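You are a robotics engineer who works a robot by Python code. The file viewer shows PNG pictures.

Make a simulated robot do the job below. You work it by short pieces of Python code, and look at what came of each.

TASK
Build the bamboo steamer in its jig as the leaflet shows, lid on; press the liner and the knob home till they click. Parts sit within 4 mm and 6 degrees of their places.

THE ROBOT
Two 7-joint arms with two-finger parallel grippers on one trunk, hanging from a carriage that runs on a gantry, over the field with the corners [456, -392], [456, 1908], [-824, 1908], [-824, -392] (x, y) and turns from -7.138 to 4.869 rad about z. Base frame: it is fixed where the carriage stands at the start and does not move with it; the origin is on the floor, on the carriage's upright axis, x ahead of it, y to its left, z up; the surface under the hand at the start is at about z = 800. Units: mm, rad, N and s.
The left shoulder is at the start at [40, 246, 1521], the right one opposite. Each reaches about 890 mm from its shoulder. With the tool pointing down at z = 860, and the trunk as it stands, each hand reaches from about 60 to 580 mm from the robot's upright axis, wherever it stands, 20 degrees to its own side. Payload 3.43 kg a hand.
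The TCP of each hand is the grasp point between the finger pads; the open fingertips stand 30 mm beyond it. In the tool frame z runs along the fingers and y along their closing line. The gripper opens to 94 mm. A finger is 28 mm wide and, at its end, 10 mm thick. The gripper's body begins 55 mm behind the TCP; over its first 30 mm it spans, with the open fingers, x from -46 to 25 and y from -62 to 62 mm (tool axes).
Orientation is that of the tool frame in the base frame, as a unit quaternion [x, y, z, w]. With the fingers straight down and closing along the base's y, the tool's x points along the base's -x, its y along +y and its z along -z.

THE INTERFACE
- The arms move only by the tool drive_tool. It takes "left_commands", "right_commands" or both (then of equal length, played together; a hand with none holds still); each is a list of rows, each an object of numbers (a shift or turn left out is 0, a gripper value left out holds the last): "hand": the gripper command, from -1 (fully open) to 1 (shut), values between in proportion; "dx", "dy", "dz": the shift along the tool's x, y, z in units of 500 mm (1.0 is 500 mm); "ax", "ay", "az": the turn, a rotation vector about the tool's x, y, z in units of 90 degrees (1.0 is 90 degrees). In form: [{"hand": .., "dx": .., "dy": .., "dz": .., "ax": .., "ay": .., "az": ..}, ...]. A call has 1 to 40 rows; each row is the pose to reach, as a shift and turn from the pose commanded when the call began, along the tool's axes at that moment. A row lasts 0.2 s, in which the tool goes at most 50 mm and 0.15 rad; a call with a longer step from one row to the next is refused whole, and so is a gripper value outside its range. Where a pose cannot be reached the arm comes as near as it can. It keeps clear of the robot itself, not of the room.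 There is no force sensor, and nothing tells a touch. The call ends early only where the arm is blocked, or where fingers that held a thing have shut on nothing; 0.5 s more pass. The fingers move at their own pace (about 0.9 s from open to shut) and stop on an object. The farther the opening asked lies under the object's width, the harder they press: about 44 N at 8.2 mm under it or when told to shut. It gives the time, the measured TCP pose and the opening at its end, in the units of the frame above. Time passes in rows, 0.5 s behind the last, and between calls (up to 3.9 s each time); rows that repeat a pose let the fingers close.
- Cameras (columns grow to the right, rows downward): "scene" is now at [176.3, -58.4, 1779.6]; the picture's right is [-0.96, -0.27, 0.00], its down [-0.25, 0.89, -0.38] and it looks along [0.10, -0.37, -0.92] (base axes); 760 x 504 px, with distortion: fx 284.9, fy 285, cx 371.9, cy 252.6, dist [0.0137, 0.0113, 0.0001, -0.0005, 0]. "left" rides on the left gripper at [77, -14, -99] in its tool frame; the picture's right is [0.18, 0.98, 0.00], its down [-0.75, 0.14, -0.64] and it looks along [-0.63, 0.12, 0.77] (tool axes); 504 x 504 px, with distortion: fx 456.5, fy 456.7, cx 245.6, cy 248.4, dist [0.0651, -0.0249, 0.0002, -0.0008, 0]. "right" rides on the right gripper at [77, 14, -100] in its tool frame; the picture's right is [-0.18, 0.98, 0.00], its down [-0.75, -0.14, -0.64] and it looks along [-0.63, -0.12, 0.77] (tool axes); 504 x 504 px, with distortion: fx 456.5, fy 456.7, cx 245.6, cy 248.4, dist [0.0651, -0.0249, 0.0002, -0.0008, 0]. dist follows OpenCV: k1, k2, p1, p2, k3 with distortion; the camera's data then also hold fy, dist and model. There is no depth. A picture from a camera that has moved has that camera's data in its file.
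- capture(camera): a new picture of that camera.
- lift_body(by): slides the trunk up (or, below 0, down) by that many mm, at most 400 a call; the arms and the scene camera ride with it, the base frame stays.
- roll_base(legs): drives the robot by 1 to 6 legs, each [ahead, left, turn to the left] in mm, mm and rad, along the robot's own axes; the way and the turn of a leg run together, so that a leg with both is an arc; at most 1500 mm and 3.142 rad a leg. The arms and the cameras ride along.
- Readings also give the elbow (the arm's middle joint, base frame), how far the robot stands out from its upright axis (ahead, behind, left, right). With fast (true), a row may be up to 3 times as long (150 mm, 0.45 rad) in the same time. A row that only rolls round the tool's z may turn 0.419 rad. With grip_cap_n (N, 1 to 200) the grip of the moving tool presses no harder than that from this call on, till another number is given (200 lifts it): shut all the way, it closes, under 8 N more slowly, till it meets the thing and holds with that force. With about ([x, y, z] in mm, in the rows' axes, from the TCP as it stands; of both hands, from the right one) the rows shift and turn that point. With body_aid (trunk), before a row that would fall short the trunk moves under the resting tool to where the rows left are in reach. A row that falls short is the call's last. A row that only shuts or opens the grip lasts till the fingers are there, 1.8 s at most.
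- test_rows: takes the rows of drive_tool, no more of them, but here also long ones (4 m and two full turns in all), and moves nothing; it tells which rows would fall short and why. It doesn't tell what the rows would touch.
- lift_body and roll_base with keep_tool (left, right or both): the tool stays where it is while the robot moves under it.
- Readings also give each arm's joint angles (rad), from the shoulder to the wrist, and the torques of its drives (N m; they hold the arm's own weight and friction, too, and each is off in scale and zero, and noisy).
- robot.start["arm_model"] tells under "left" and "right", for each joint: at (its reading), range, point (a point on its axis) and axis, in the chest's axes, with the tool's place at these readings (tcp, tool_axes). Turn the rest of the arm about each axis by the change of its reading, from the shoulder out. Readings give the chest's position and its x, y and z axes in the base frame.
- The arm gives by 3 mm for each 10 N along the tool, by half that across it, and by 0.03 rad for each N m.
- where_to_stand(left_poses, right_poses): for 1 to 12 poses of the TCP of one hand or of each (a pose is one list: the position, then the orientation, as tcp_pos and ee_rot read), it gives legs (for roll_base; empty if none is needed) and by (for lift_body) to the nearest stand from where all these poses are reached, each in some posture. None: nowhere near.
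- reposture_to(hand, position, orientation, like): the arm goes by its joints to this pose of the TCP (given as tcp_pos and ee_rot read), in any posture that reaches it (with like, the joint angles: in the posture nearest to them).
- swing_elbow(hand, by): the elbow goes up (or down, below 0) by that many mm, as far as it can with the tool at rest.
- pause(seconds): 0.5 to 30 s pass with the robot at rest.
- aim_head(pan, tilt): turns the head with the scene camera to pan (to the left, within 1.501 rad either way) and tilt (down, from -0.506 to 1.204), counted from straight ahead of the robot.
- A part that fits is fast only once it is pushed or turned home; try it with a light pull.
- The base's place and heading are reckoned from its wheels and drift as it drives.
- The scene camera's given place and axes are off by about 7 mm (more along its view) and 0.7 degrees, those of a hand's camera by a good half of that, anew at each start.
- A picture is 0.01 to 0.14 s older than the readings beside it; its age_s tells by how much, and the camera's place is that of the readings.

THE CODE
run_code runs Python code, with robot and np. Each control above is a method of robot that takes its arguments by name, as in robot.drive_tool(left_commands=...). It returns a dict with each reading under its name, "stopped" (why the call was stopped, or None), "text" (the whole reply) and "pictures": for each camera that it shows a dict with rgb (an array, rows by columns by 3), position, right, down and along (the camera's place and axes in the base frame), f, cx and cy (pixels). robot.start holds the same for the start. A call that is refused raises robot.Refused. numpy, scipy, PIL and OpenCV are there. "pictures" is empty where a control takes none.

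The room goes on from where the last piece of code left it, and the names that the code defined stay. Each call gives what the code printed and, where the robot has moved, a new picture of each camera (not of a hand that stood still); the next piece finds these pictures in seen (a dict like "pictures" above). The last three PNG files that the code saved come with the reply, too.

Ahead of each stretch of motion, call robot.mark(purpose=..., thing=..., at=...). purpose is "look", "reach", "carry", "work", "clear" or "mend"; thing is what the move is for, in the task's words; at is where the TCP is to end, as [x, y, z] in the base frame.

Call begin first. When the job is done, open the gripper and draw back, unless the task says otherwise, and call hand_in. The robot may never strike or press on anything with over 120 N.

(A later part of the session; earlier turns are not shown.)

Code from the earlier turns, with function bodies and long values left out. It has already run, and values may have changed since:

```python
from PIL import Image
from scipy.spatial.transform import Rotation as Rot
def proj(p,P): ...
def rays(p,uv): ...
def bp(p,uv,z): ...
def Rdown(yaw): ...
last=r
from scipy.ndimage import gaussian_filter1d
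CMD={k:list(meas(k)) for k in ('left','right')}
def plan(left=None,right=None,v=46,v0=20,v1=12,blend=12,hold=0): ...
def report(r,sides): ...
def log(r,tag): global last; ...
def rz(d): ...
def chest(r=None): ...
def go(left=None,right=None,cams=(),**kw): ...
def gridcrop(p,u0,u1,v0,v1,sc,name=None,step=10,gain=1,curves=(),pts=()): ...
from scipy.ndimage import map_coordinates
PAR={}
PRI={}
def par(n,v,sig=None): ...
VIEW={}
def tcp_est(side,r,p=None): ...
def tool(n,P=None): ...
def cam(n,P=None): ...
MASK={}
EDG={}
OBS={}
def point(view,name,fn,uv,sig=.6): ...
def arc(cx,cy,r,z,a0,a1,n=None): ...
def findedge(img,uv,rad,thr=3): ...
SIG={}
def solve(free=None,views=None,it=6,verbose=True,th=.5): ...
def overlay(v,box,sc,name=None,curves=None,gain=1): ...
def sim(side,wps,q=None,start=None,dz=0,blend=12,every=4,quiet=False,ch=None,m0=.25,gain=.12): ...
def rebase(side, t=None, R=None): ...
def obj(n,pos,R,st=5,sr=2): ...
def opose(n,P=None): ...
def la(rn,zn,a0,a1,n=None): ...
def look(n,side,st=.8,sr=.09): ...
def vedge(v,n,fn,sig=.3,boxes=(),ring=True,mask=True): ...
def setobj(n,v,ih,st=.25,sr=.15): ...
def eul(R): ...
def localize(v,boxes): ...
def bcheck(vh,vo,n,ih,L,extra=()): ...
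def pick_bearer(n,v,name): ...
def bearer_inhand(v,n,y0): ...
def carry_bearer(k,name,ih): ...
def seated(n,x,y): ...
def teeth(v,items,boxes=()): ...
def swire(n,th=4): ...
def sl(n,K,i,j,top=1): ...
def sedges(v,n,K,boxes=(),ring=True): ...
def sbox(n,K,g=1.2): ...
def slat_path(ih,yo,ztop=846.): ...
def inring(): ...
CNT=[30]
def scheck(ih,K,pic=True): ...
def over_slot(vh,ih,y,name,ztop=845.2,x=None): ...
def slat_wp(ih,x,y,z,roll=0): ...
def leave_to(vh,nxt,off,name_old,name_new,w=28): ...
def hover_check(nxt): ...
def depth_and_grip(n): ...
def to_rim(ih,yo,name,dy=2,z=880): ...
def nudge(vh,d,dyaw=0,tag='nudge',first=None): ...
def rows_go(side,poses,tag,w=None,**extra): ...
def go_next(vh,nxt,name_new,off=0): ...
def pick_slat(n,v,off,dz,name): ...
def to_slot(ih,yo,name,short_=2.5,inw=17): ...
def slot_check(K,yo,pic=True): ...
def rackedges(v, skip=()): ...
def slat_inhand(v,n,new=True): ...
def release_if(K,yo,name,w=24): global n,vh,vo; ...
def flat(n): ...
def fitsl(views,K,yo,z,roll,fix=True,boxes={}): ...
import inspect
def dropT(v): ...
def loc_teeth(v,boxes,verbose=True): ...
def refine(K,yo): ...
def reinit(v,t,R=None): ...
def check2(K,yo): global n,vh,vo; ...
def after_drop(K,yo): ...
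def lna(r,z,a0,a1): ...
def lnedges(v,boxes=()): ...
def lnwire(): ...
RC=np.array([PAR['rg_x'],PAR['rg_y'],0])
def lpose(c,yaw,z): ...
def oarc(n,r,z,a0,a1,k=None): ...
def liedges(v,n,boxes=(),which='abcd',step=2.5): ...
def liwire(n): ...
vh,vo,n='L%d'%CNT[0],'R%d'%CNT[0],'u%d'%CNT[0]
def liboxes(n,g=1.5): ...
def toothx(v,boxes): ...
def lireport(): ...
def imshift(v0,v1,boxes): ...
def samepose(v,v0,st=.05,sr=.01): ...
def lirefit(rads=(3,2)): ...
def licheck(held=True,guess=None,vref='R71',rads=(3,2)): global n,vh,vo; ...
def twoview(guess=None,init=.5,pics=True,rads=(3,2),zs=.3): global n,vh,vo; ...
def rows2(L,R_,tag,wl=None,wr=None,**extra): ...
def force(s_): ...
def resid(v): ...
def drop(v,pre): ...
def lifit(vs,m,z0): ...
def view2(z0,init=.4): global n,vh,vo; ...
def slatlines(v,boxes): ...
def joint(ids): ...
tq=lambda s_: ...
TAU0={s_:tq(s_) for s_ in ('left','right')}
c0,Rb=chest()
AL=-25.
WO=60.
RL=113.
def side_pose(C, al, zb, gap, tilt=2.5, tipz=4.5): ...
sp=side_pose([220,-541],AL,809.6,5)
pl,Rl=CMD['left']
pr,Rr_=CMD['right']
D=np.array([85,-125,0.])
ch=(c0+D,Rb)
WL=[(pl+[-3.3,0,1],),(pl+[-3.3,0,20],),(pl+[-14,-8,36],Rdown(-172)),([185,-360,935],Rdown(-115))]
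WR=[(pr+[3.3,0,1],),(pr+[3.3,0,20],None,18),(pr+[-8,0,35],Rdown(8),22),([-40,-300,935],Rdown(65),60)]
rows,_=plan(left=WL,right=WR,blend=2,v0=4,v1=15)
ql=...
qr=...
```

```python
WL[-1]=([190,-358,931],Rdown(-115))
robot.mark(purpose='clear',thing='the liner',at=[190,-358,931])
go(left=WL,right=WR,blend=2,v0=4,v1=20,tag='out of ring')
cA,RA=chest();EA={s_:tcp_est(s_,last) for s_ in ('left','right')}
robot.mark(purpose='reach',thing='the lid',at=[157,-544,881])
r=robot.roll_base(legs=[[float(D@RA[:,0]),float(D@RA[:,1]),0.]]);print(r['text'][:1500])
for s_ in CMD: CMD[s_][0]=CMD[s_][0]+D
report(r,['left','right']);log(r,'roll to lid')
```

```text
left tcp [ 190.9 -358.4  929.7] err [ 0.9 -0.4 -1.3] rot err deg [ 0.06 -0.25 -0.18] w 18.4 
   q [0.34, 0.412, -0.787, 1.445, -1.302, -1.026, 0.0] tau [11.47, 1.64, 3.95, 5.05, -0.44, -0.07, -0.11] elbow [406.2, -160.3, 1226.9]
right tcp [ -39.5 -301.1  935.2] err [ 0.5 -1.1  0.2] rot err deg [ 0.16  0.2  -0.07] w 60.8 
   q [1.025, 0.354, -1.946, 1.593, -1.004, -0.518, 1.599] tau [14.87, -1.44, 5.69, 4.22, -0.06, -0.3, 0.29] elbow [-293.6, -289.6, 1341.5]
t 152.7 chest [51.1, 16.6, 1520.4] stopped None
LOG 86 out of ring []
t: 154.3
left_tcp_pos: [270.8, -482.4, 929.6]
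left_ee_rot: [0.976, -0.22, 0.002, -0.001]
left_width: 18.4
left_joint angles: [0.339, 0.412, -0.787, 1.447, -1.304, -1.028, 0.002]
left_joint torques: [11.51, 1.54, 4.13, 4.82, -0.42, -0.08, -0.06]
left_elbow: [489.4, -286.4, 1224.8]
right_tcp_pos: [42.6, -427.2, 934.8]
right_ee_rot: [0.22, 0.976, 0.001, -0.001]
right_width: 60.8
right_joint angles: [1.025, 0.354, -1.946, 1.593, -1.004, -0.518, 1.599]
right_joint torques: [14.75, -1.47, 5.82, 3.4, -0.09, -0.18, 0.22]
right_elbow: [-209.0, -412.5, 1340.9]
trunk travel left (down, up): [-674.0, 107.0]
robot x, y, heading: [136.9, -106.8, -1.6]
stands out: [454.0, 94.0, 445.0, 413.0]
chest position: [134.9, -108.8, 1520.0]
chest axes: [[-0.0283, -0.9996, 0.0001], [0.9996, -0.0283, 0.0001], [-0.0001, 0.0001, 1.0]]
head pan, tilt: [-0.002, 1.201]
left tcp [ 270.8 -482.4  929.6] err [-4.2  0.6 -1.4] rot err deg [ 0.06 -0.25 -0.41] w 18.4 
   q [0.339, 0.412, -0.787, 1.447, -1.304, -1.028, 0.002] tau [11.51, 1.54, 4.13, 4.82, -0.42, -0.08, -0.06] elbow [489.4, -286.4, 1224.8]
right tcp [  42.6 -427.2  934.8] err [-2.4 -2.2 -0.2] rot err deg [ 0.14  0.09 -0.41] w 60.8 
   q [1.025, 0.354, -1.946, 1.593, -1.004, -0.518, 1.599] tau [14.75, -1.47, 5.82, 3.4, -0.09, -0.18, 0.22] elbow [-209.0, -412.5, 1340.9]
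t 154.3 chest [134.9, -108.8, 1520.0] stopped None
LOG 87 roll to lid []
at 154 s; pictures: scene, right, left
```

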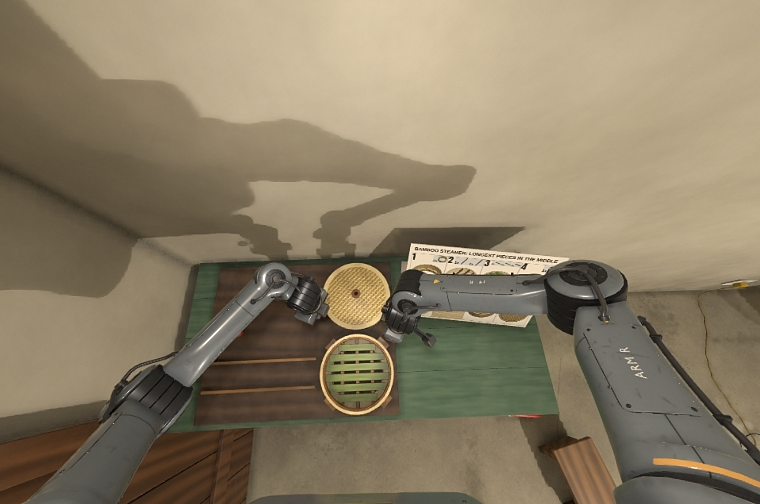

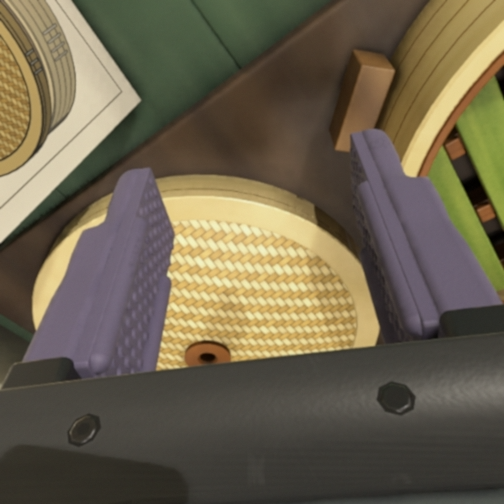

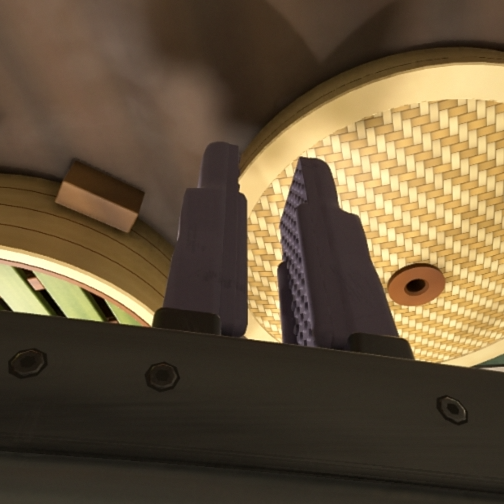

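```python
CNT[0]+=1;vh,vo='L%d'%CNT[0],'R%d'%CNT[0]
look(vh,'left',3,.15);look(vo,'right',3,.15);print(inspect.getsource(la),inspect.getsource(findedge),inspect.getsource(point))
def ldwire(): 
    return [arc(PAR['ld_x'],PAR['ld_y'],r,z,0,360) for r,z in ((113,833.9),(113,811),(98.25,833.5),(15.6,849.9),(5,849.9))]+[arc(RC[0],RC[1],r,z,0,360) for r,z in ((108,869.1),(108,809.5),(95.2,867.6))]
Image.fromarray(overlay(vh,(0,504,0,380),3.2,curves=ldwire())).save('a.png');Image.fromarray(overlay(vo,(0,504,0,390),3.2,curves=ldwire())).save('b.png')
```

```text
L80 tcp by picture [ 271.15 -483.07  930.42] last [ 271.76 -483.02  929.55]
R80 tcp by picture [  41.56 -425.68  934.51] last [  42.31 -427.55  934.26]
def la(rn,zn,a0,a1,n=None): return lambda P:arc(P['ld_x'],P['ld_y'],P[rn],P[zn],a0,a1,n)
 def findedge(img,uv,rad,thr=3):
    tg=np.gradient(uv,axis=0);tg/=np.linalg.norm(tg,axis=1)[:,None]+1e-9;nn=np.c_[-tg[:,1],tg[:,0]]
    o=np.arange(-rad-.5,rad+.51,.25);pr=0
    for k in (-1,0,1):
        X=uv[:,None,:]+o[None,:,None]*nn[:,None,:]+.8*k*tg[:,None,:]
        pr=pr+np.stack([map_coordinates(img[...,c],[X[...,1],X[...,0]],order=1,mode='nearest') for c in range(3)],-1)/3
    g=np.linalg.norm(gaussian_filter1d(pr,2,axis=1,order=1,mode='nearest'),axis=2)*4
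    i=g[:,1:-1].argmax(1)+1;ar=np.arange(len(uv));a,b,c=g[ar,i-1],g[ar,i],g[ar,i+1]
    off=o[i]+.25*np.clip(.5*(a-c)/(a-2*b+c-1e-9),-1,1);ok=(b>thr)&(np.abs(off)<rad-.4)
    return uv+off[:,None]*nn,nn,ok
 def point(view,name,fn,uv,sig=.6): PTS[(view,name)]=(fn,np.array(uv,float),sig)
at 154 s; pictures: a.png, b.png
```

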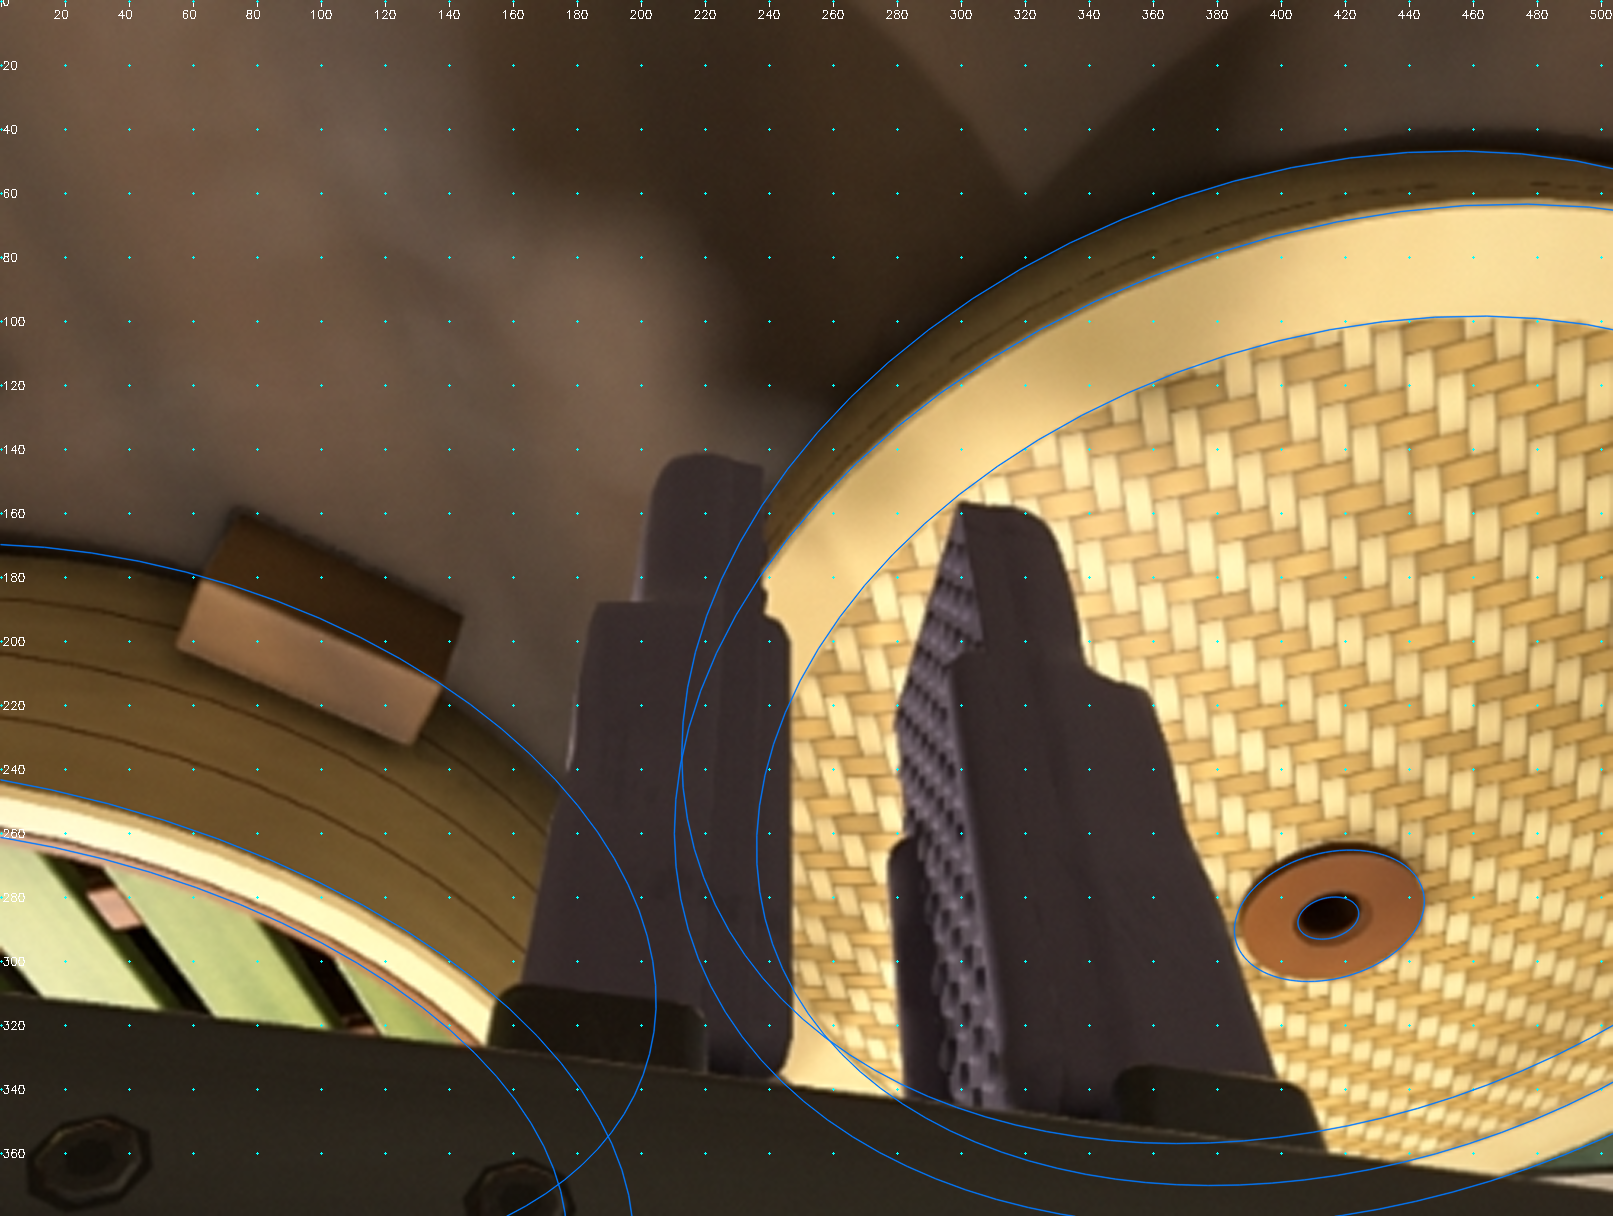

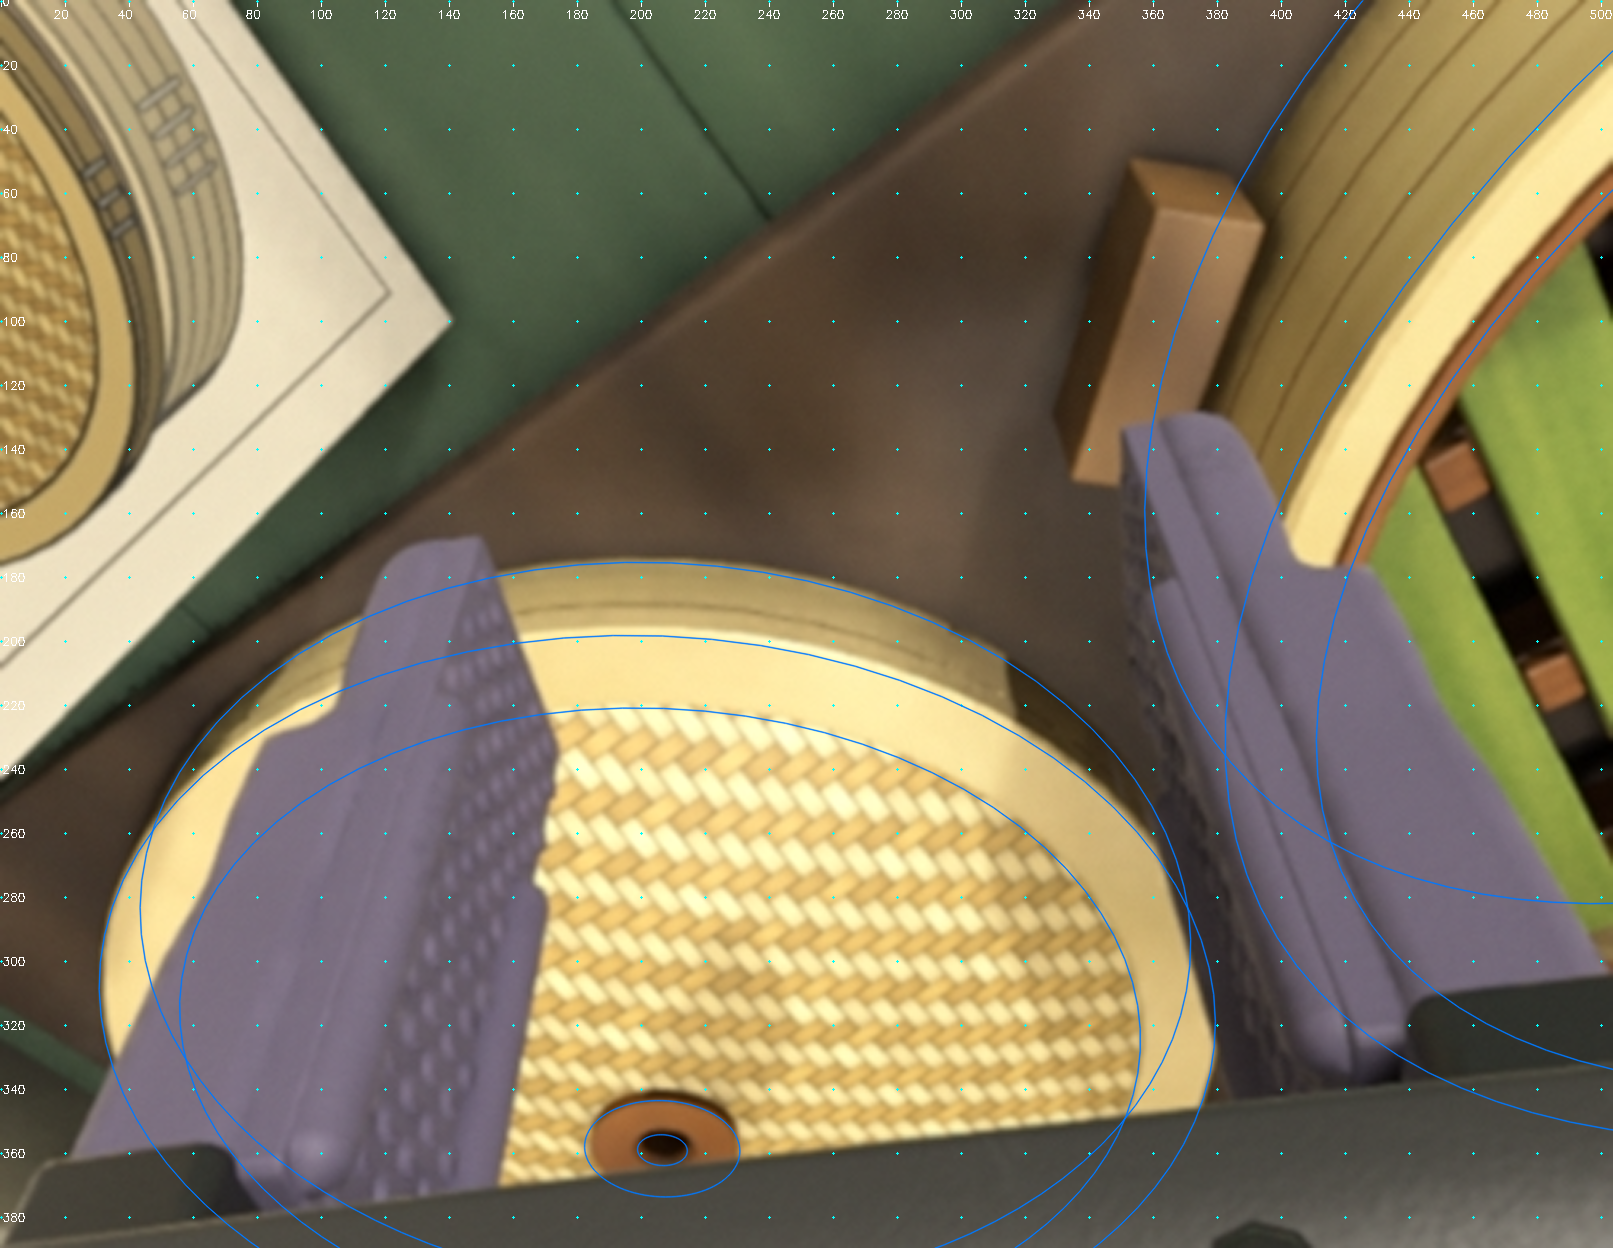

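```python
def findridge(img,uv,rad,thr=.035):
    tg=np.gradient(uv,axis=0);tg/=np.linalg.norm(tg,axis=1)[:,None]+1e-9;nn=np.c_[-tg[:,1],tg[:,0]]
    o=np.arange(-rad-3,rad+3.01,.25);pr=0;g_=img.mean(2)
    for k in (-3,-2,-1,0,1,2,3):
        X=uv[:,None,:]+o[None,:,None]*nn[:,None,:]+.8*k*tg[:,None,:];pr=pr+map_coordinates(g_,[X[...,1],X[...,0]],order=1,mode='nearest')/7
    pr=np.log(pr+5);m=8;g=np.minimum(pr[:,:-2*m],pr[:,2*m:])*.5+(pr[:,:-2*m]+pr[:,2*m:])*.25-pr[:,m:-m];o=o[m:-m];g=gaussian_filter1d(g,1.5,axis=1,mode='nearest')
    i=g[:,1:-1].argmax(1)+1;ar=np.arange(len(uv));a,b,c=g[ar,i-1],g[ar,i],g[ar,i+1]
    off=o[i]+.25*np.clip(.5*(a-c)/(a-2*b+c-1e-9),-1,1);return uv+off[:,None]*nn,nn,(b>thr)&(np.abs(off)<rad)
def measure(rad=3,views=None,names=None):
    C={}
    for (v,n_),(fn,sig,mk) in EDG.items():
        if views and v not in views: continue
        if names and not any(n_.startswith(x) for x in names): continue
        c=C.setdefault(v,cam(v));uv=proj(c,fn(PAR));ins=(uv.min(1)>3)&(uv.max(1)<500)
        if ins.sum()<2: OBS.pop((v,n_),None);continue
        m_,nn,ok=(findridge if 'GRV' in n_ else findedge)(VIEW[v]['img'],uv,rad);ok&=ins
        if mk is not False:
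            M_=VIEW[v].get('mask',MASK[VIEW[v]['side']]);ii=np.clip(uv.round().astype(int),0,503);ok&=M_[ii[:,1],ii[:,0]]==0
        if ok.sum()>=2: OBS[(v,n_)]=(m_[ok],nn[ok],ok)
        else: OBS.pop((v,n_),None)
# groove heights from an earlier, well placed view
c=cam('R70')
for py in (95.7,110.5,128.7,147.8):
    zs=np.arange(805,872,.1);uv=proj(c,np.c_[np.full(len(zs),RC[0]-108),np.full(len(zs),RC[1]-3),zs]);print(py,zs[np.abs(uv[:,1]-py).argmin()].round(1),end='; ')
for k,z in enumerate((821,834,847)): par('gv_%d'%k,z,3)
par('gv_b',809.6,1)
par('lm_R',113,.6);par('lm_r',98.25,.6);par('lm_h',24,1);par('lm_hc',22.5,1);par('lm_hg',15.5,2);par('lm_rh',15.4,.6);par('lm_hh',40.3,1)
def lidboxes(m,g=1.5):
    t,R=opose(m);return [(t,R@rz(a),np.array([-113-g,-10,-g]),np.array([113+g,10,24+g])) for a in range(0,180,10)]+[(t,R@rz(a),np.array([-70,-29,20]),np.array([70,29,36])) for a in range(0,180,45)]
def jigboxes(g=2): return [(np.array([RC[0],RC[1],809.5]),rz(a),np.array([108.3,-20-g,0]),np.array([125+g,20+g,25+g])) for a in (45,135,225,315)]
def ringouter(v,boxes):
    c=cam(v)['position'];a=np.degrees(np.arctan2(c[1]-PAR['rg_y'],c[0]-PAR['rg_x']));Dd=np.hypot(c[1]-PAR['rg_y'],c[0]-PAR['rg_x']);h=np.degrees(np.arccos(min(108/Dd,1)))-12
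    if h<8: return
    N=int(h)
    for k in range(3): vedge(v,'GRV%d'%k,lambda P,k=k:arc(P['rg_x'],P['rg_y'],P['rg_Ro'],P['gv_%d'%k],a-h,a+h,N),.4,boxes+jigboxes(),False)
    vedge(v,'Gb',lambda P:arc(P['rg_x'],P['rg_y'],P['rg_Ro'],P['gv_b'],a-h,a+h,N),.8,boxes+jigboxes(),False)
def lidedges(v,m,boxes=(),ring=True,which='bgcwoh'):
    t,R=opose(m);c=R.T@(cam(v)['position']-t);a=np.degrees(np.arctan2(c[1],c[0]));Dd=np.hypot(*c[:2]);h=np.degrees(np.arccos(min(113/Dd,1)))
    if h>20:
        if 'b' in which: vedge(v,m+'b',oarc(m,'lm_R',0,a-h+8,a+h-8,int(h)),.5,boxes,ring)
        if 'g' in which: vedge(v,m+'GRV',oarc(m,'lm_R','lm_hg',a-h+14,a+h-14,int(h)),.5,boxes,ring)
        if 'c' in which: vedge(v,m+'c',oarc(m,'lm_R','lm_hc',a-h+14,a+h-14,int(h)),.8,boxes,ring)
    if 'w' in which: vedge(v,m+'w',oarc(m,'lm_r','lm_h',a-125,a+125,125),.7,boxes,ring)
    if 'o' in which: vedge(v,m+'o',oarc(m,'lm_R','lm_hc',a+h+8,a+360-h-8,110),.5,boxes,ring)
    if 'h' in which: vedge(v,m+'h',oarc(m,'lm_rh','lm_hh',a+70,a+290,22),.4,boxes,ring)
def lidwire(m): return [oarc(m,r,z,0,360)(PAR) for r,z in (('lm_R',0),('lm_R','lm_hc'),('lm_r','lm_h'),('lm_rh','lm_hh'))]
obj('d0',[157.2,-544,809.6],np.eye(3),2,.03);PRI['d0_tz']=(809.6,.2)
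ringouter('R70',[]);measure(4,['R70'],['G']);solve(free=['gv_'],views=['R70'],verbose=False);measure(2,['R70'],['G']);solve(free=['gv_'],views=['R70'],verbose=False)
obj('ul',[RC[0],RC[1],839.9],np.eye(3),.2,.05)
for v in (vh,vo): lidedges(v,'d0');ringouter(v,lidboxes('d0'));liedges(v,'ul',(),'b')
vs=[vh,vo,'R70']
for rad in (3,2,2): measure(rad,vs);solve(free=['d0_','lm_','gv_',vh+'_',vo+'_'],views=vs,verbose=rad==2,th=.7)
print({k:(round(PAR[k],2),round(SIG[k],2)) for k in PAR if k.startswith(('lm_','gv_','d0_t'))})
for v,s_ in ((vh,'left'),(vo,'right')): print(tool(v)[0],tool(v)[0]-tcp_est(s_,last)[0],eul(tool(v)[1]@CMD[s_][1].T),[round(SIG[v+'_t'+a],2) for a in 'xyz'])
Image.fromarray(np.hstack([overlay(vh,(0,504,0,380),1.9),overlay(vo,(0,504,0,380),1.9)])).save('a.png')
print('leaflet corner',bp(cam(vo),np.array([[141.,100]]),800))
```

```text
95.7 810.7; 110.5 824.0; 128.7 839.4; 147.8 854.5; median abs 0.2 n 514 bad: [('R70', 'GRV1#1', 0.8), ('R80', 'Gb#0', 1.1)]
median abs 0.2 n 510 bad: [('R70', 'GRV1#1', 1.0), ('R80', 'Gb#0', 0.7)]
{'gv_0': (np.float64(824.36), np.float64(0.19)), 'gv_1': (np.float64(829.24), np.float64(0.3)), 'gv_2': (np.float64(847.0), np.float64(3.0)), 'gv_b': (np.float64(811.18), np.float64(0.29)), 'lm_R': (np.float64(113.24), np.float64(0.29)), 'lm_r': (np.float64(98.64), np.float64(0.34)), 'lm_h': (np.float64(23.58), np.float64(0.64)), 'lm_hc': (np.float64(22.09), np.float64(0.4)), 'lm_hg': (np.float64(15.06), np.float64(0.36)), 'lm_rh': (np.float64(15.27), np.float64(0.16)), 'lm_hh': (np.float64(39.22), np.float64(0.39)), 'd0_tx': (np.float64(157.89), np.float64(0.5)), 'd0_ty': (np.float64(-544.48), np.float64(0.52)), 'd0_tz': (np.float64(809.66), np.float64(0.19))}
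[ 272.07 -482.8   929.55] [ 0.31  0.22 -0.  ] [-0.02 -0.24 -0.28] [np.float64(0.62), np.float64(0.57), np.float64(0.58)]
[  42.2  -425.84  935.49] [-0.11  1.71  1.23] [ 0.38  0.22 -0.48] [np.float64(0.6), np.float64(0.5), np.float64(0.65)]
Traceback (most recent call last):
  File "code186", line 56, in <module>
    print('leaflet corner',bp(cam(vo),np.array([[141.,100]]),800))
                           ~~^^^^^^^^^^^^^^^^^^^^^^^^^^^^^^^^^^^^
  File "code2", line 22, in bp
    d=rays(p,uv);t=(z-p['position'][2])/d[:,2]
  File "code2", line 18, in rays
    n=cv2.undistortPointsIter(uv.reshape(-1,1,2),K_(p),np.array(p['dist'],float),None,None,(cv2.TERM_CRITERIA_COUNT|cv2.TERM_CRITERIA_EPS,50,1e-9)).reshape(-1,2) if hasattr(cv2,'undistortPointsIter') else cv2.undistortPoints(uv.reshape(-1,1,2),K_(p),np.array(p['dist'],float)).reshape(-1,2)
                                                 ~~^^^
TypeError: 'str' object is not callable
at 154 s; pictures: a.png
```

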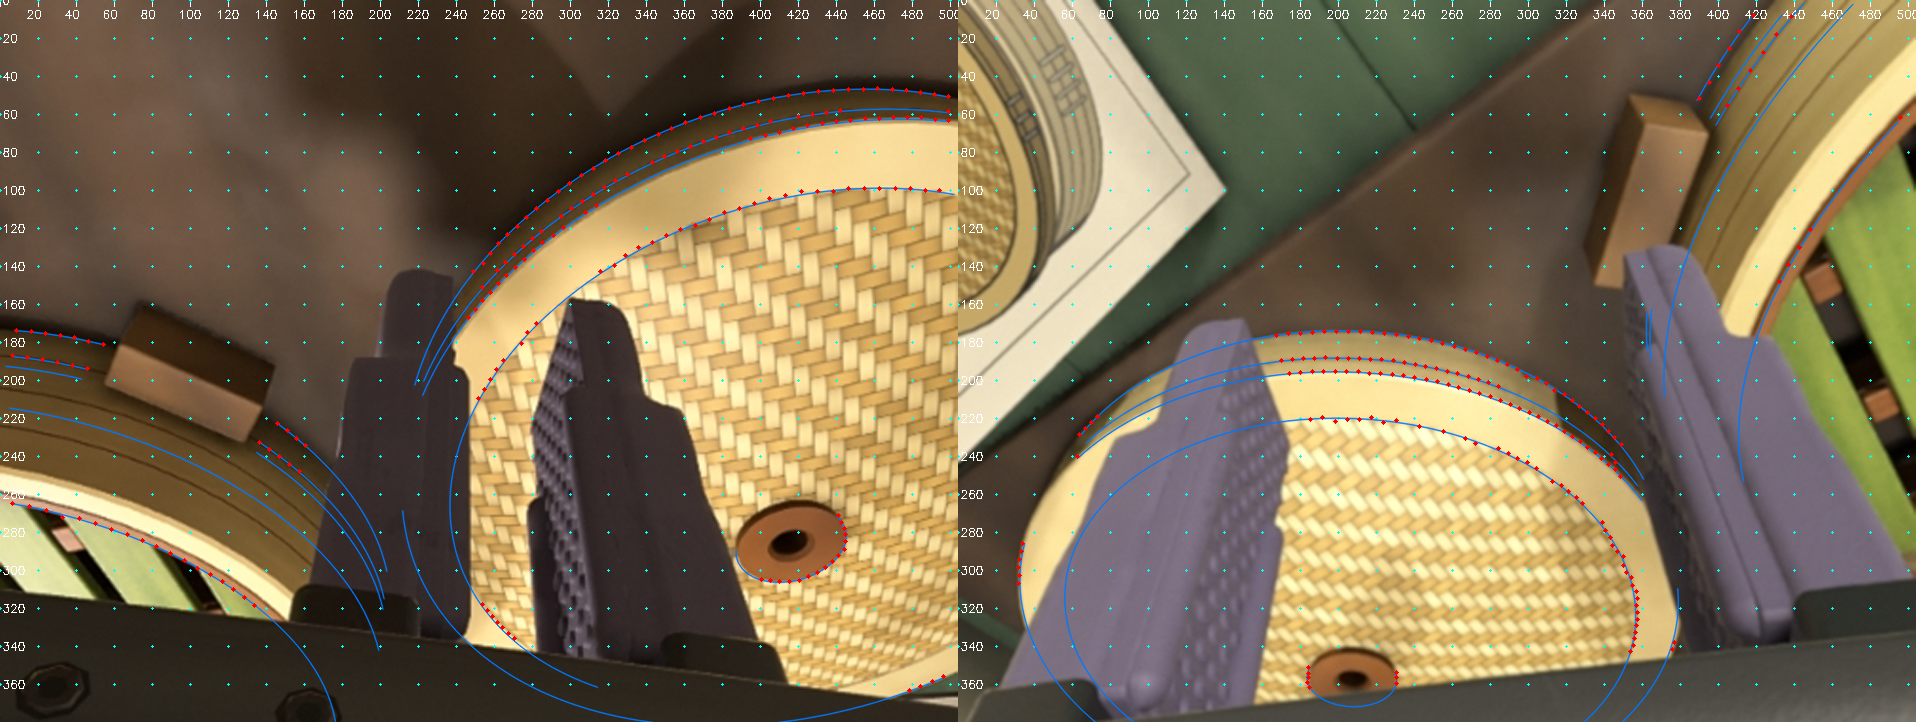

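```python
def K_(p): return np.array([[p['f'],0,p['cx']],[0,p.get('fy',p['f']),p['cy']],[0,0,1.]])
for k,z in enumerate((824.2,839.3,854.4)): PAR['gv_%d'%k]=z;PRI['gv_%d'%k]=(z,1)
PRI['gv_b']=(810.8,1);PRI['d0_tz']=(810.3,.8)
for v in vs: ringouter(v,lidboxes('d0'))
for rad in (3,2,2): measure(rad,vs);solve(free=['d0_','lm_','gv_',vh+'_',vo+'_'],views=vs,verbose=rad==2,th=.7)
print({k:(float(round(PAR[k],2)),float(round(SIG[k],2))) for k in PAR if k.startswith(('lm_','gv_','d0_t'))})
for v,s_ in ((vh,'left'),(vo,'right')): print(tool(v)[0],tool(v)[0]-tcp_est(s_,last)[0],eul(tool(v)[1]@CMD[s_][1].T),[round(SIG[v+'_t'+a],2) for a in 'xyz'])
print('check',proj(cam(vo),bp(cam(vo),np.array([[141.,100]]),800)),'leaflet corner',bp(cam(vo),np.array([[141.,100]]),800))
# the leaflet's side edge as the meeting line of two view planes
def plane(c,a,b): d=rays(c,np.array([a,b],float));nn=np.cross(d[0],d[1]);return nn,nn@c['position']
n1,d1=plane(cam(vo),(141,100),(0,238));n2,d2=plane(cam('L1'),(275.5,0),(224.5,302))
for z in (800,850,900,950,1000,1050): print(z,np.linalg.solve(np.array([n1,n2,[0,0,1]]),[d1,d2,z]).round())
print('block',bp(cam(vh),np.array([[63.,182],[139,213],[128,232],[55,202]]),833).round())
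S5=robot.capture(camera='scene')['pictures']['scene'];Image.fromarray(gridcrop(S5,310,410,255,425,7,step=500,gain=1.2)).save('b.png')
```

```text
median abs 0.2 n 622 bad: [('R80', 'Gb#0', 1.1)]
median abs 0.21 n 627 bad: [('R80', 'Gb#0', 1.5)]
{'gv_0': (824.5, 0.17), 'gv_1': (839.48, 0.16), 'gv_2': (854.6, 0.15), 'gv_b': (811.45, 0.3), 'lm_R': (112.75, 0.32), 'lm_r': (98.5, 0.36), 'lm_h': (23.94, 0.66), 'lm_hc': (21.76, 0.41), 'lm_hg': (14.87, 0.37), 'lm_rh': (15.29, 0.17), 'lm_hh': (38.83, 0.42), 'd0_tx': (158.59, 0.53), 'd0_ty': (-543.67, 0.48), 'd0_tz': (810.56, 0.56)}
[ 271.77 -482.26  929.09] [ 0.01  0.76 -0.46] [-0.06 -0.25 -0.25] [np.float64(0.61), np.float64(0.53), np.float64(0.55)]
[  43.73 -425.52  935.1 ] [1.42 2.03 0.84] [ 0.35  0.12 -0.54] [np.float64(0.71), np.float64(0.52), np.float64(0.76)]
check [[141. 100.]] leaflet corner [[  20.36 -478.87  800.  ]]
800 [  19. -460.  800.]
850 [  15. -498.  850.]
900 [  11. -535.  900.]
950 [   7. -573.  950.]
1000 [   4. -610. 1000.]
1050 [   0. -647. 1050.]
block [[ 259. -381.  833.]
 [ 232. -409.  833.]
 [ 222. -399.  833.]
 [ 249. -371.  833.]]
at 154 s; pictures: b.png
```

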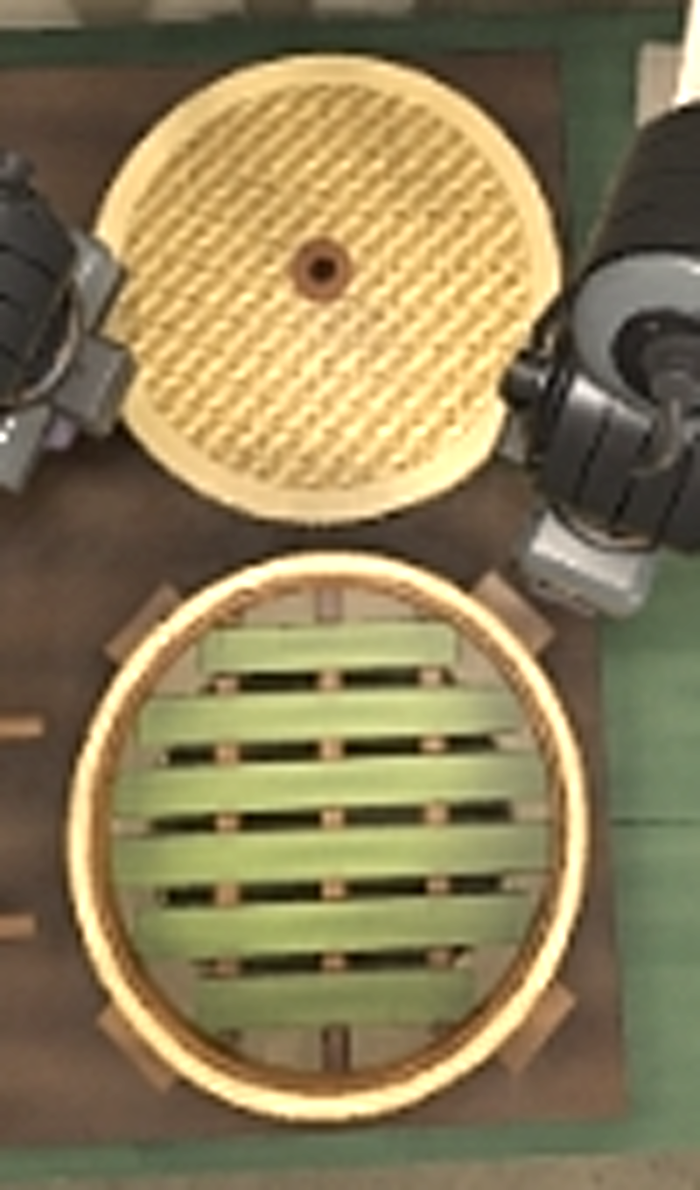

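```python
rebase('left',*tool(vh));rebase('right',*tool(vo));VR80=vo
Hc=opose('d0')[0]
robot.mark(purpose='reach',thing='the lid',at=[Hc[0],Hc[1],881])
W=[([Hc[0]+10,Hc[1]+5,903],Rdown(-115)),([Hc[0],Hc[1],888],),([Hc[0],Hc[1],878.6],)]
rows,_=plan(left=W,blend=5,v0=20,v1=3);print(np.array([CMD['left'][0]+CMD['left'][1]@[q['dx']*500,q['dy']*500,q['dz']*500] for q in rows['left_commands']]).round(1))
TAU0['left']=tq('left')
go(left=W,blend=5,v0=20,v1=3,tag='on hub')
```

```text
[[ 256.7 -490.5  925.3]
 [ 229.6 -505.3  918.4]
 [ 195.  -524.2  909.7]
 [ 171.6 -537.   903.2]
 [ 162.2 -541.9  893.2]
 [ 159.2 -543.4  885.8]
 [ 158.7 -543.6  881.2]
 [ 158.6 -543.7  878.6]]
left tcp [ 157.7 -543.9  881. ] err [-0.9 -0.2  2.4] rot err deg [-0.05 -0.22 -0.29] w 17.9 
   q [0.559, 0.073, -0.976, 0.878, -0.93, -0.944, -0.276] tau [12.99, -4.15, 2.67, 3.62, -0.27, 0.07, -0.02] elbow [374.9, -348.8, 1241.3]
t 156.2 chest [135.3, -109.3, 1520.1] stopped None
LOG 88 on hub []
at 156 s; pictures: scene, left
```

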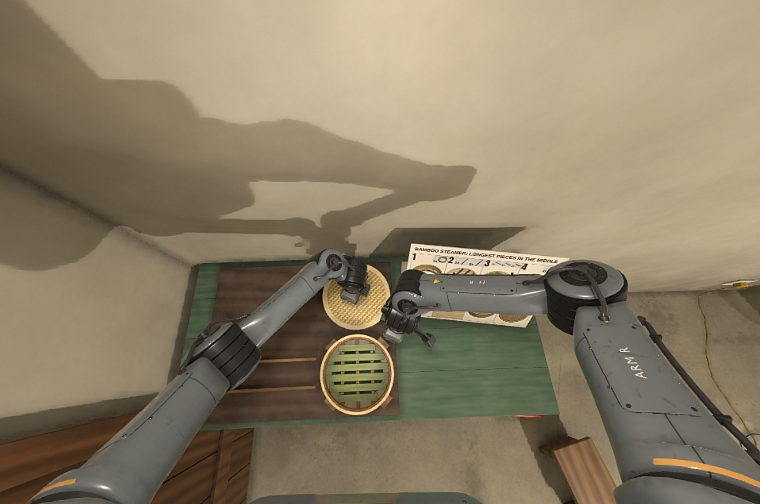

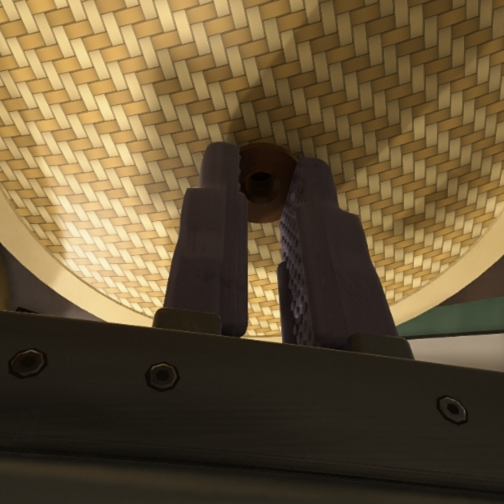

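```python
CNT[0]+=1;vh,vo='L%d'%CNT[0],'R%d'%CNT[0]
look(vh,'left',2,.1);look(vo,'right');print(imshift(VR80,vo,[(170,330,165,260),(320,400,40,125)]));samepose(vo,VR80)
lidedges(vh,'d0',which='wo')
for rad in (5,3,2): measure(rad,[vh]);solve(free=[vh+'_'],views=[vh],verbose=rad==2)
print(tool(vh)[0],[round(SIG[vh+'_t'+a],2) for a in 'xyz'],'wrist torque change',tq('left')[4]-TAU0['left'][4],'(2.0 was about 28 N)')
Image.fromarray(np.hstack([overlay(vh,(0,504,0,380),1.9,curves=lidwire('d0')),overlay(vo,(0,504,0,380),1.9,curves=lidwire('d0'))])).save('a.png')
```

```text
L81 tcp by picture [ 158.03 -544.6   881.53] last [ 157.77 -544.85  880.92]
R81 tcp by picture [  42.26 -427.67  935.7 ] last [  42.86 -428.53  933.72]
[[0.5, -1.7599999904632568, 1.0], [1.2200000286102295, -2.2699999809265137, 0.9900000095367432]]
median abs 0.25 n 19 bad: []
[ 158.89 -544.83  881.72] [np.float64(1.31), np.float64(0.4), np.float64(0.65)] wrist torque change 0.14999999999999997 (2.0 was about 28 N)
at 156 s; pictures: a.png
```

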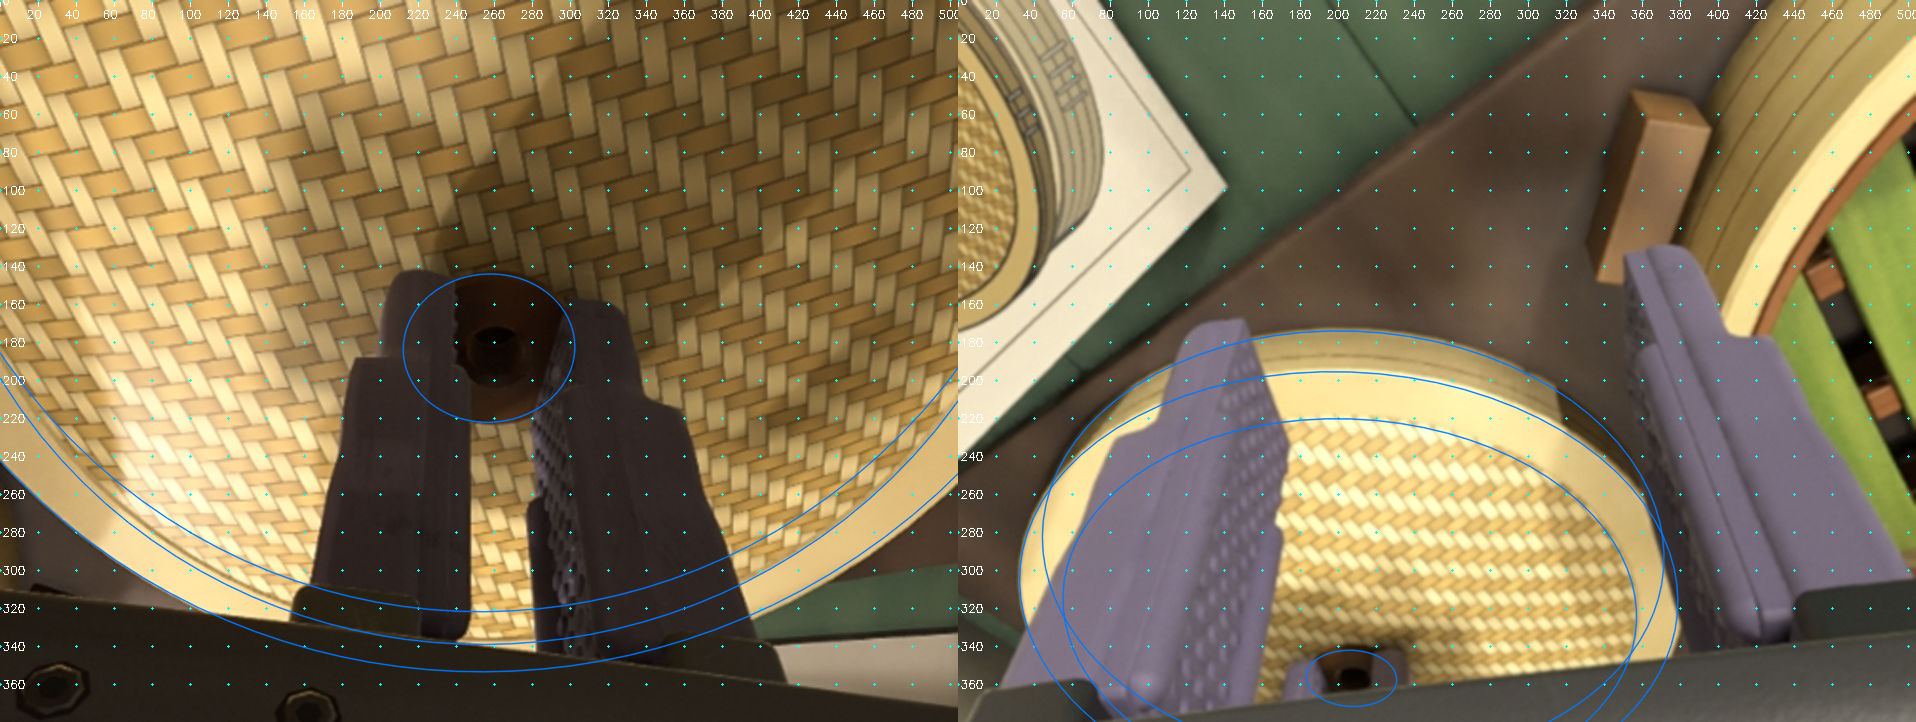

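```python
p0,R0c=CMD['left'];dv=np.array([52.,2.5,0])
robot.mark(purpose='work',thing='the lid (slide it clear of the leaflet)',at=(p0+dv+[0,0,2.5]).tolist())
rows_go('left',[(p0+[0,0,-2.6]+dv*f,R0c) for f in (0,.08,.27,.52,.76,.93,1)],'slide lid');print(tq('left')[4]-TAU0['left'][4])
```

```text
left tcp [ 209.5 -545.9  880.1] err [-1.1 -4.7  4.1] rot err deg [-0.09  0.14 -0.41] w 17.9 
   q [0.527, 0.197, -0.949, 0.988, -0.981, -0.915, -0.267] tau [9.53, -0.05, 1.84, 1.54, -0.65, -0.23, 0.03] elbow [415.9, -341.9, 1238.1]
t 158.1 chest [135.8, -109.1, 1520.7] stopped None
LOG 89 slide lid []
-0.23000000000000004
at 158 s; pictures: scene, left
```

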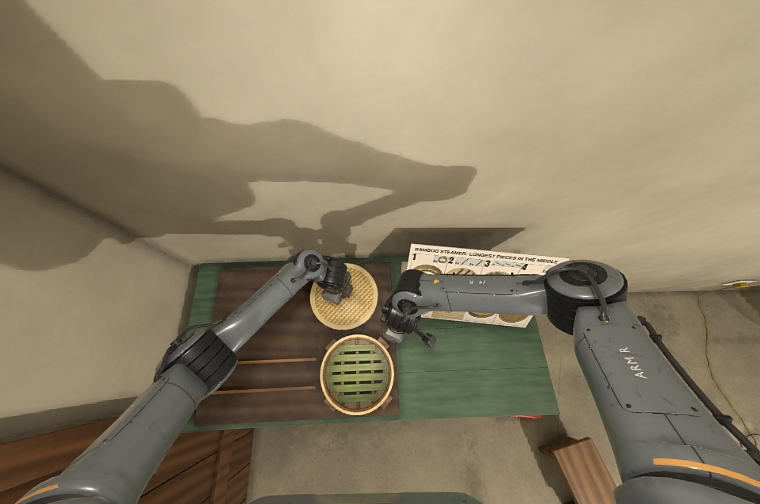

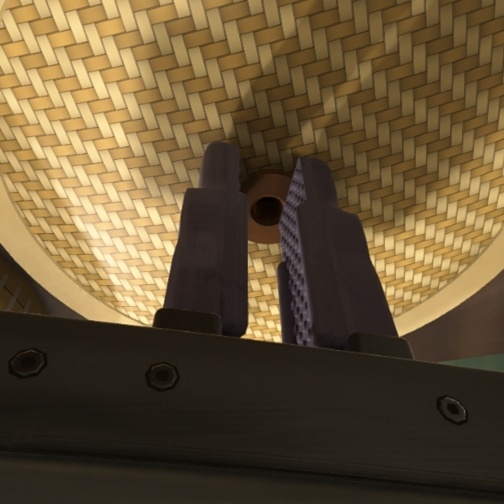

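```python
def follow(v,v0,boxes):
    # a resting hand that has only settled: carry the pose over by the shift of fixed things in the picture
    samepose(v,v0,1,.05);c=cam(v0)
    for j,(b,z) in enumerate(boxes):
        s_=imshift(v0,v,[b])[0];uv=np.array([(b[0]+b[1])/2,(b[2]+b[3])/2]);X=bp(c,uv[None],z);point(v,'fx%d'%j,lambda P,X=X:X[0],uv+s_[:2],.15);print(np.round(s_,2),end=' ')
    solve(free=[v+'_'],views=[v],verbose=False);print('moved',tool(v)[0]-tool(v0)[0])
CNT[0]+=1;vh,vo='L%d'%CNT[0],'R%d'%CNT[0]
look(vh,'left',1,.1);look(vo,'right');follow(vo,VR80,[((320,400,40,125),825),((90,160,60,140),803),((440,500,120,250),838.6)])
obj('d1',Hc+dv,np.eye(3),3,.03);PRI['d1_tz']=(Hc[2],.1)
print('hub in left picture moved by',imshift('L81',vh,[(330,450,30,150),(60,180,30,150)]))
Image.fromarray(np.hstack([overlay(vh,(0,504,0,380),1.9,curves=lidwire('d1')),overlay(vo,(0,504,0,380),1.9,curves=lidwire('d1'))])).save('a.png')
```

```text
L82 tcp by picture [ 209.17 -546.3   881.32] last [ 210.04 -546.01  880.57]
R82 tcp by picture [  42.26 -428.2   935.71] last [  43.13 -428.8   934.04]
[ 2.45 -2.97  0.99] [ 1.43 -2.64  1.  ] [ 2.63 -2.13  1.  ] moved [ 0.52 -1.44  0.08]
hub in left picture moved by [None, [-1.1200000047683716, 19.18000030517578, 0.8500000238418579]]
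at 158 s; pictures: a.png
```

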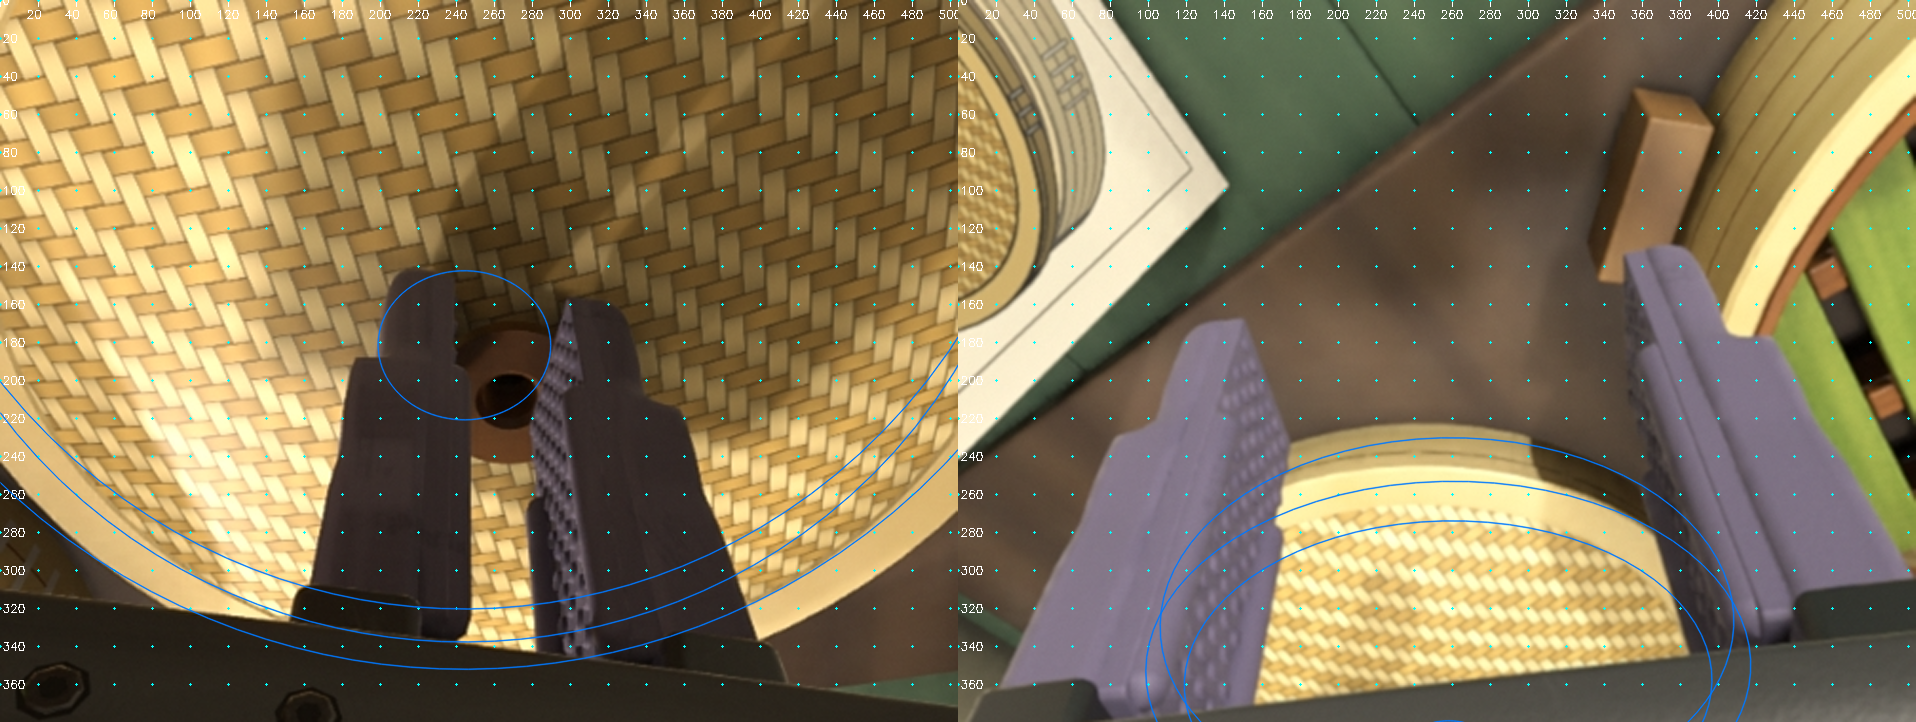

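```python
hb=bp(cam(vh),np.array([[267.,210]]),849.4)[0];print(hb)
PAR['d1_tx'],PAR['d1_ty']=hb[0],hb[1];PRI['d1_tx']=(hb[0],3);PRI['d1_ty']=(hb[1],3)
lidedges(vo,'d1',which='bgcw');lidedges(vh,'d1',which='oh')
for rad in (3,2,2): measure(rad,[vh,vo]);solve(free=['d1_',vh+'_'],views=[vh,vo],verbose=rad==2,th=.7)
Cd=opose('d1')[0];print(Cd,tool(vh)[0])
def clear(al,gap=5):
    s=side_pose(Cd,al,809.6,gap);t,R=s['right'];print('al',al,'right',t.round(1),'left',s['left'][0].round(1))
    for nm,pts in (('finger',[(x,y,z) for x in (-14,14) for y in (-45,45) for z in (30,-55)]),('body',[(x,y,z) for x in (-46,25) for y in (-60,60) for z in (-55,-150)]),('cam',[(x,y,z) for x in (55,110) for y in (-25,55) for z in (-75,-130)])):
        X=t+np.array(pts)@R.T;dx=X[:,0]-(20-(X[:,2]-800)*.08);dy=(X[:,1]-(-470-(X[:,2]-800)*.5))*.89;print('  right',nm,'to leaflet %.0f'%np.maximum(dx,dy).min(),end=';')
        t2,R2=s['left'];X=t2+(np.array(pts)*[1,-1,1])@R2.T;print('  left min y %.0f'%X[:,1].min(),'holder %.0f'%(np.hypot(X[:,0]-396,X[:,1]+551).min()-14) if nm=='finger' else '')
for al in (-20,-25,-28): clear(al)
Image.fromarray(np.hstack([overlay(vh,(0,504,0,380),1.9),overlay(vo,(0,504,0,380),1.9)])).save('a.png')
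```

```text
[ 198.16 -546.31  849.4 ]
median abs 0.25 n 151 bad: [('R82', 'd1w#0', 0.8)]
median abs 0.24 n 151 bad: [('R82', 'd1w#0', 0.9)]
[ 199.84 -545.78  810.57] [ 210.33 -545.57  880.67]
al -20 right [  78.4 -501.6  843.5] left [ 321.3 -590.   843.5]
  right finger to leaflet 32;  left min y -638 holder 30
  right body to leaflet 20;  left min y -657 
  right cam to leaflet 20;  left min y -653 
al -25 right [  82.7 -491.2  843.5] left [ 317.  -600.4  843.5]
  right finger to leaflet 33;  left min y -648 holder 34
  right body to leaflet 20;  left min y -668 
  right cam to leaflet 35;  left min y -672 
al -28 right [  85.7 -485.1  843.5] left [ 314.  -606.5  843.5]
  right finger to leaflet 34;  left min y -654 holder 38
  right body to leaflet 21;  left min y -674 
  right cam to leaflet 43;  left min y -683
at 158 s; pictures: a.png
```

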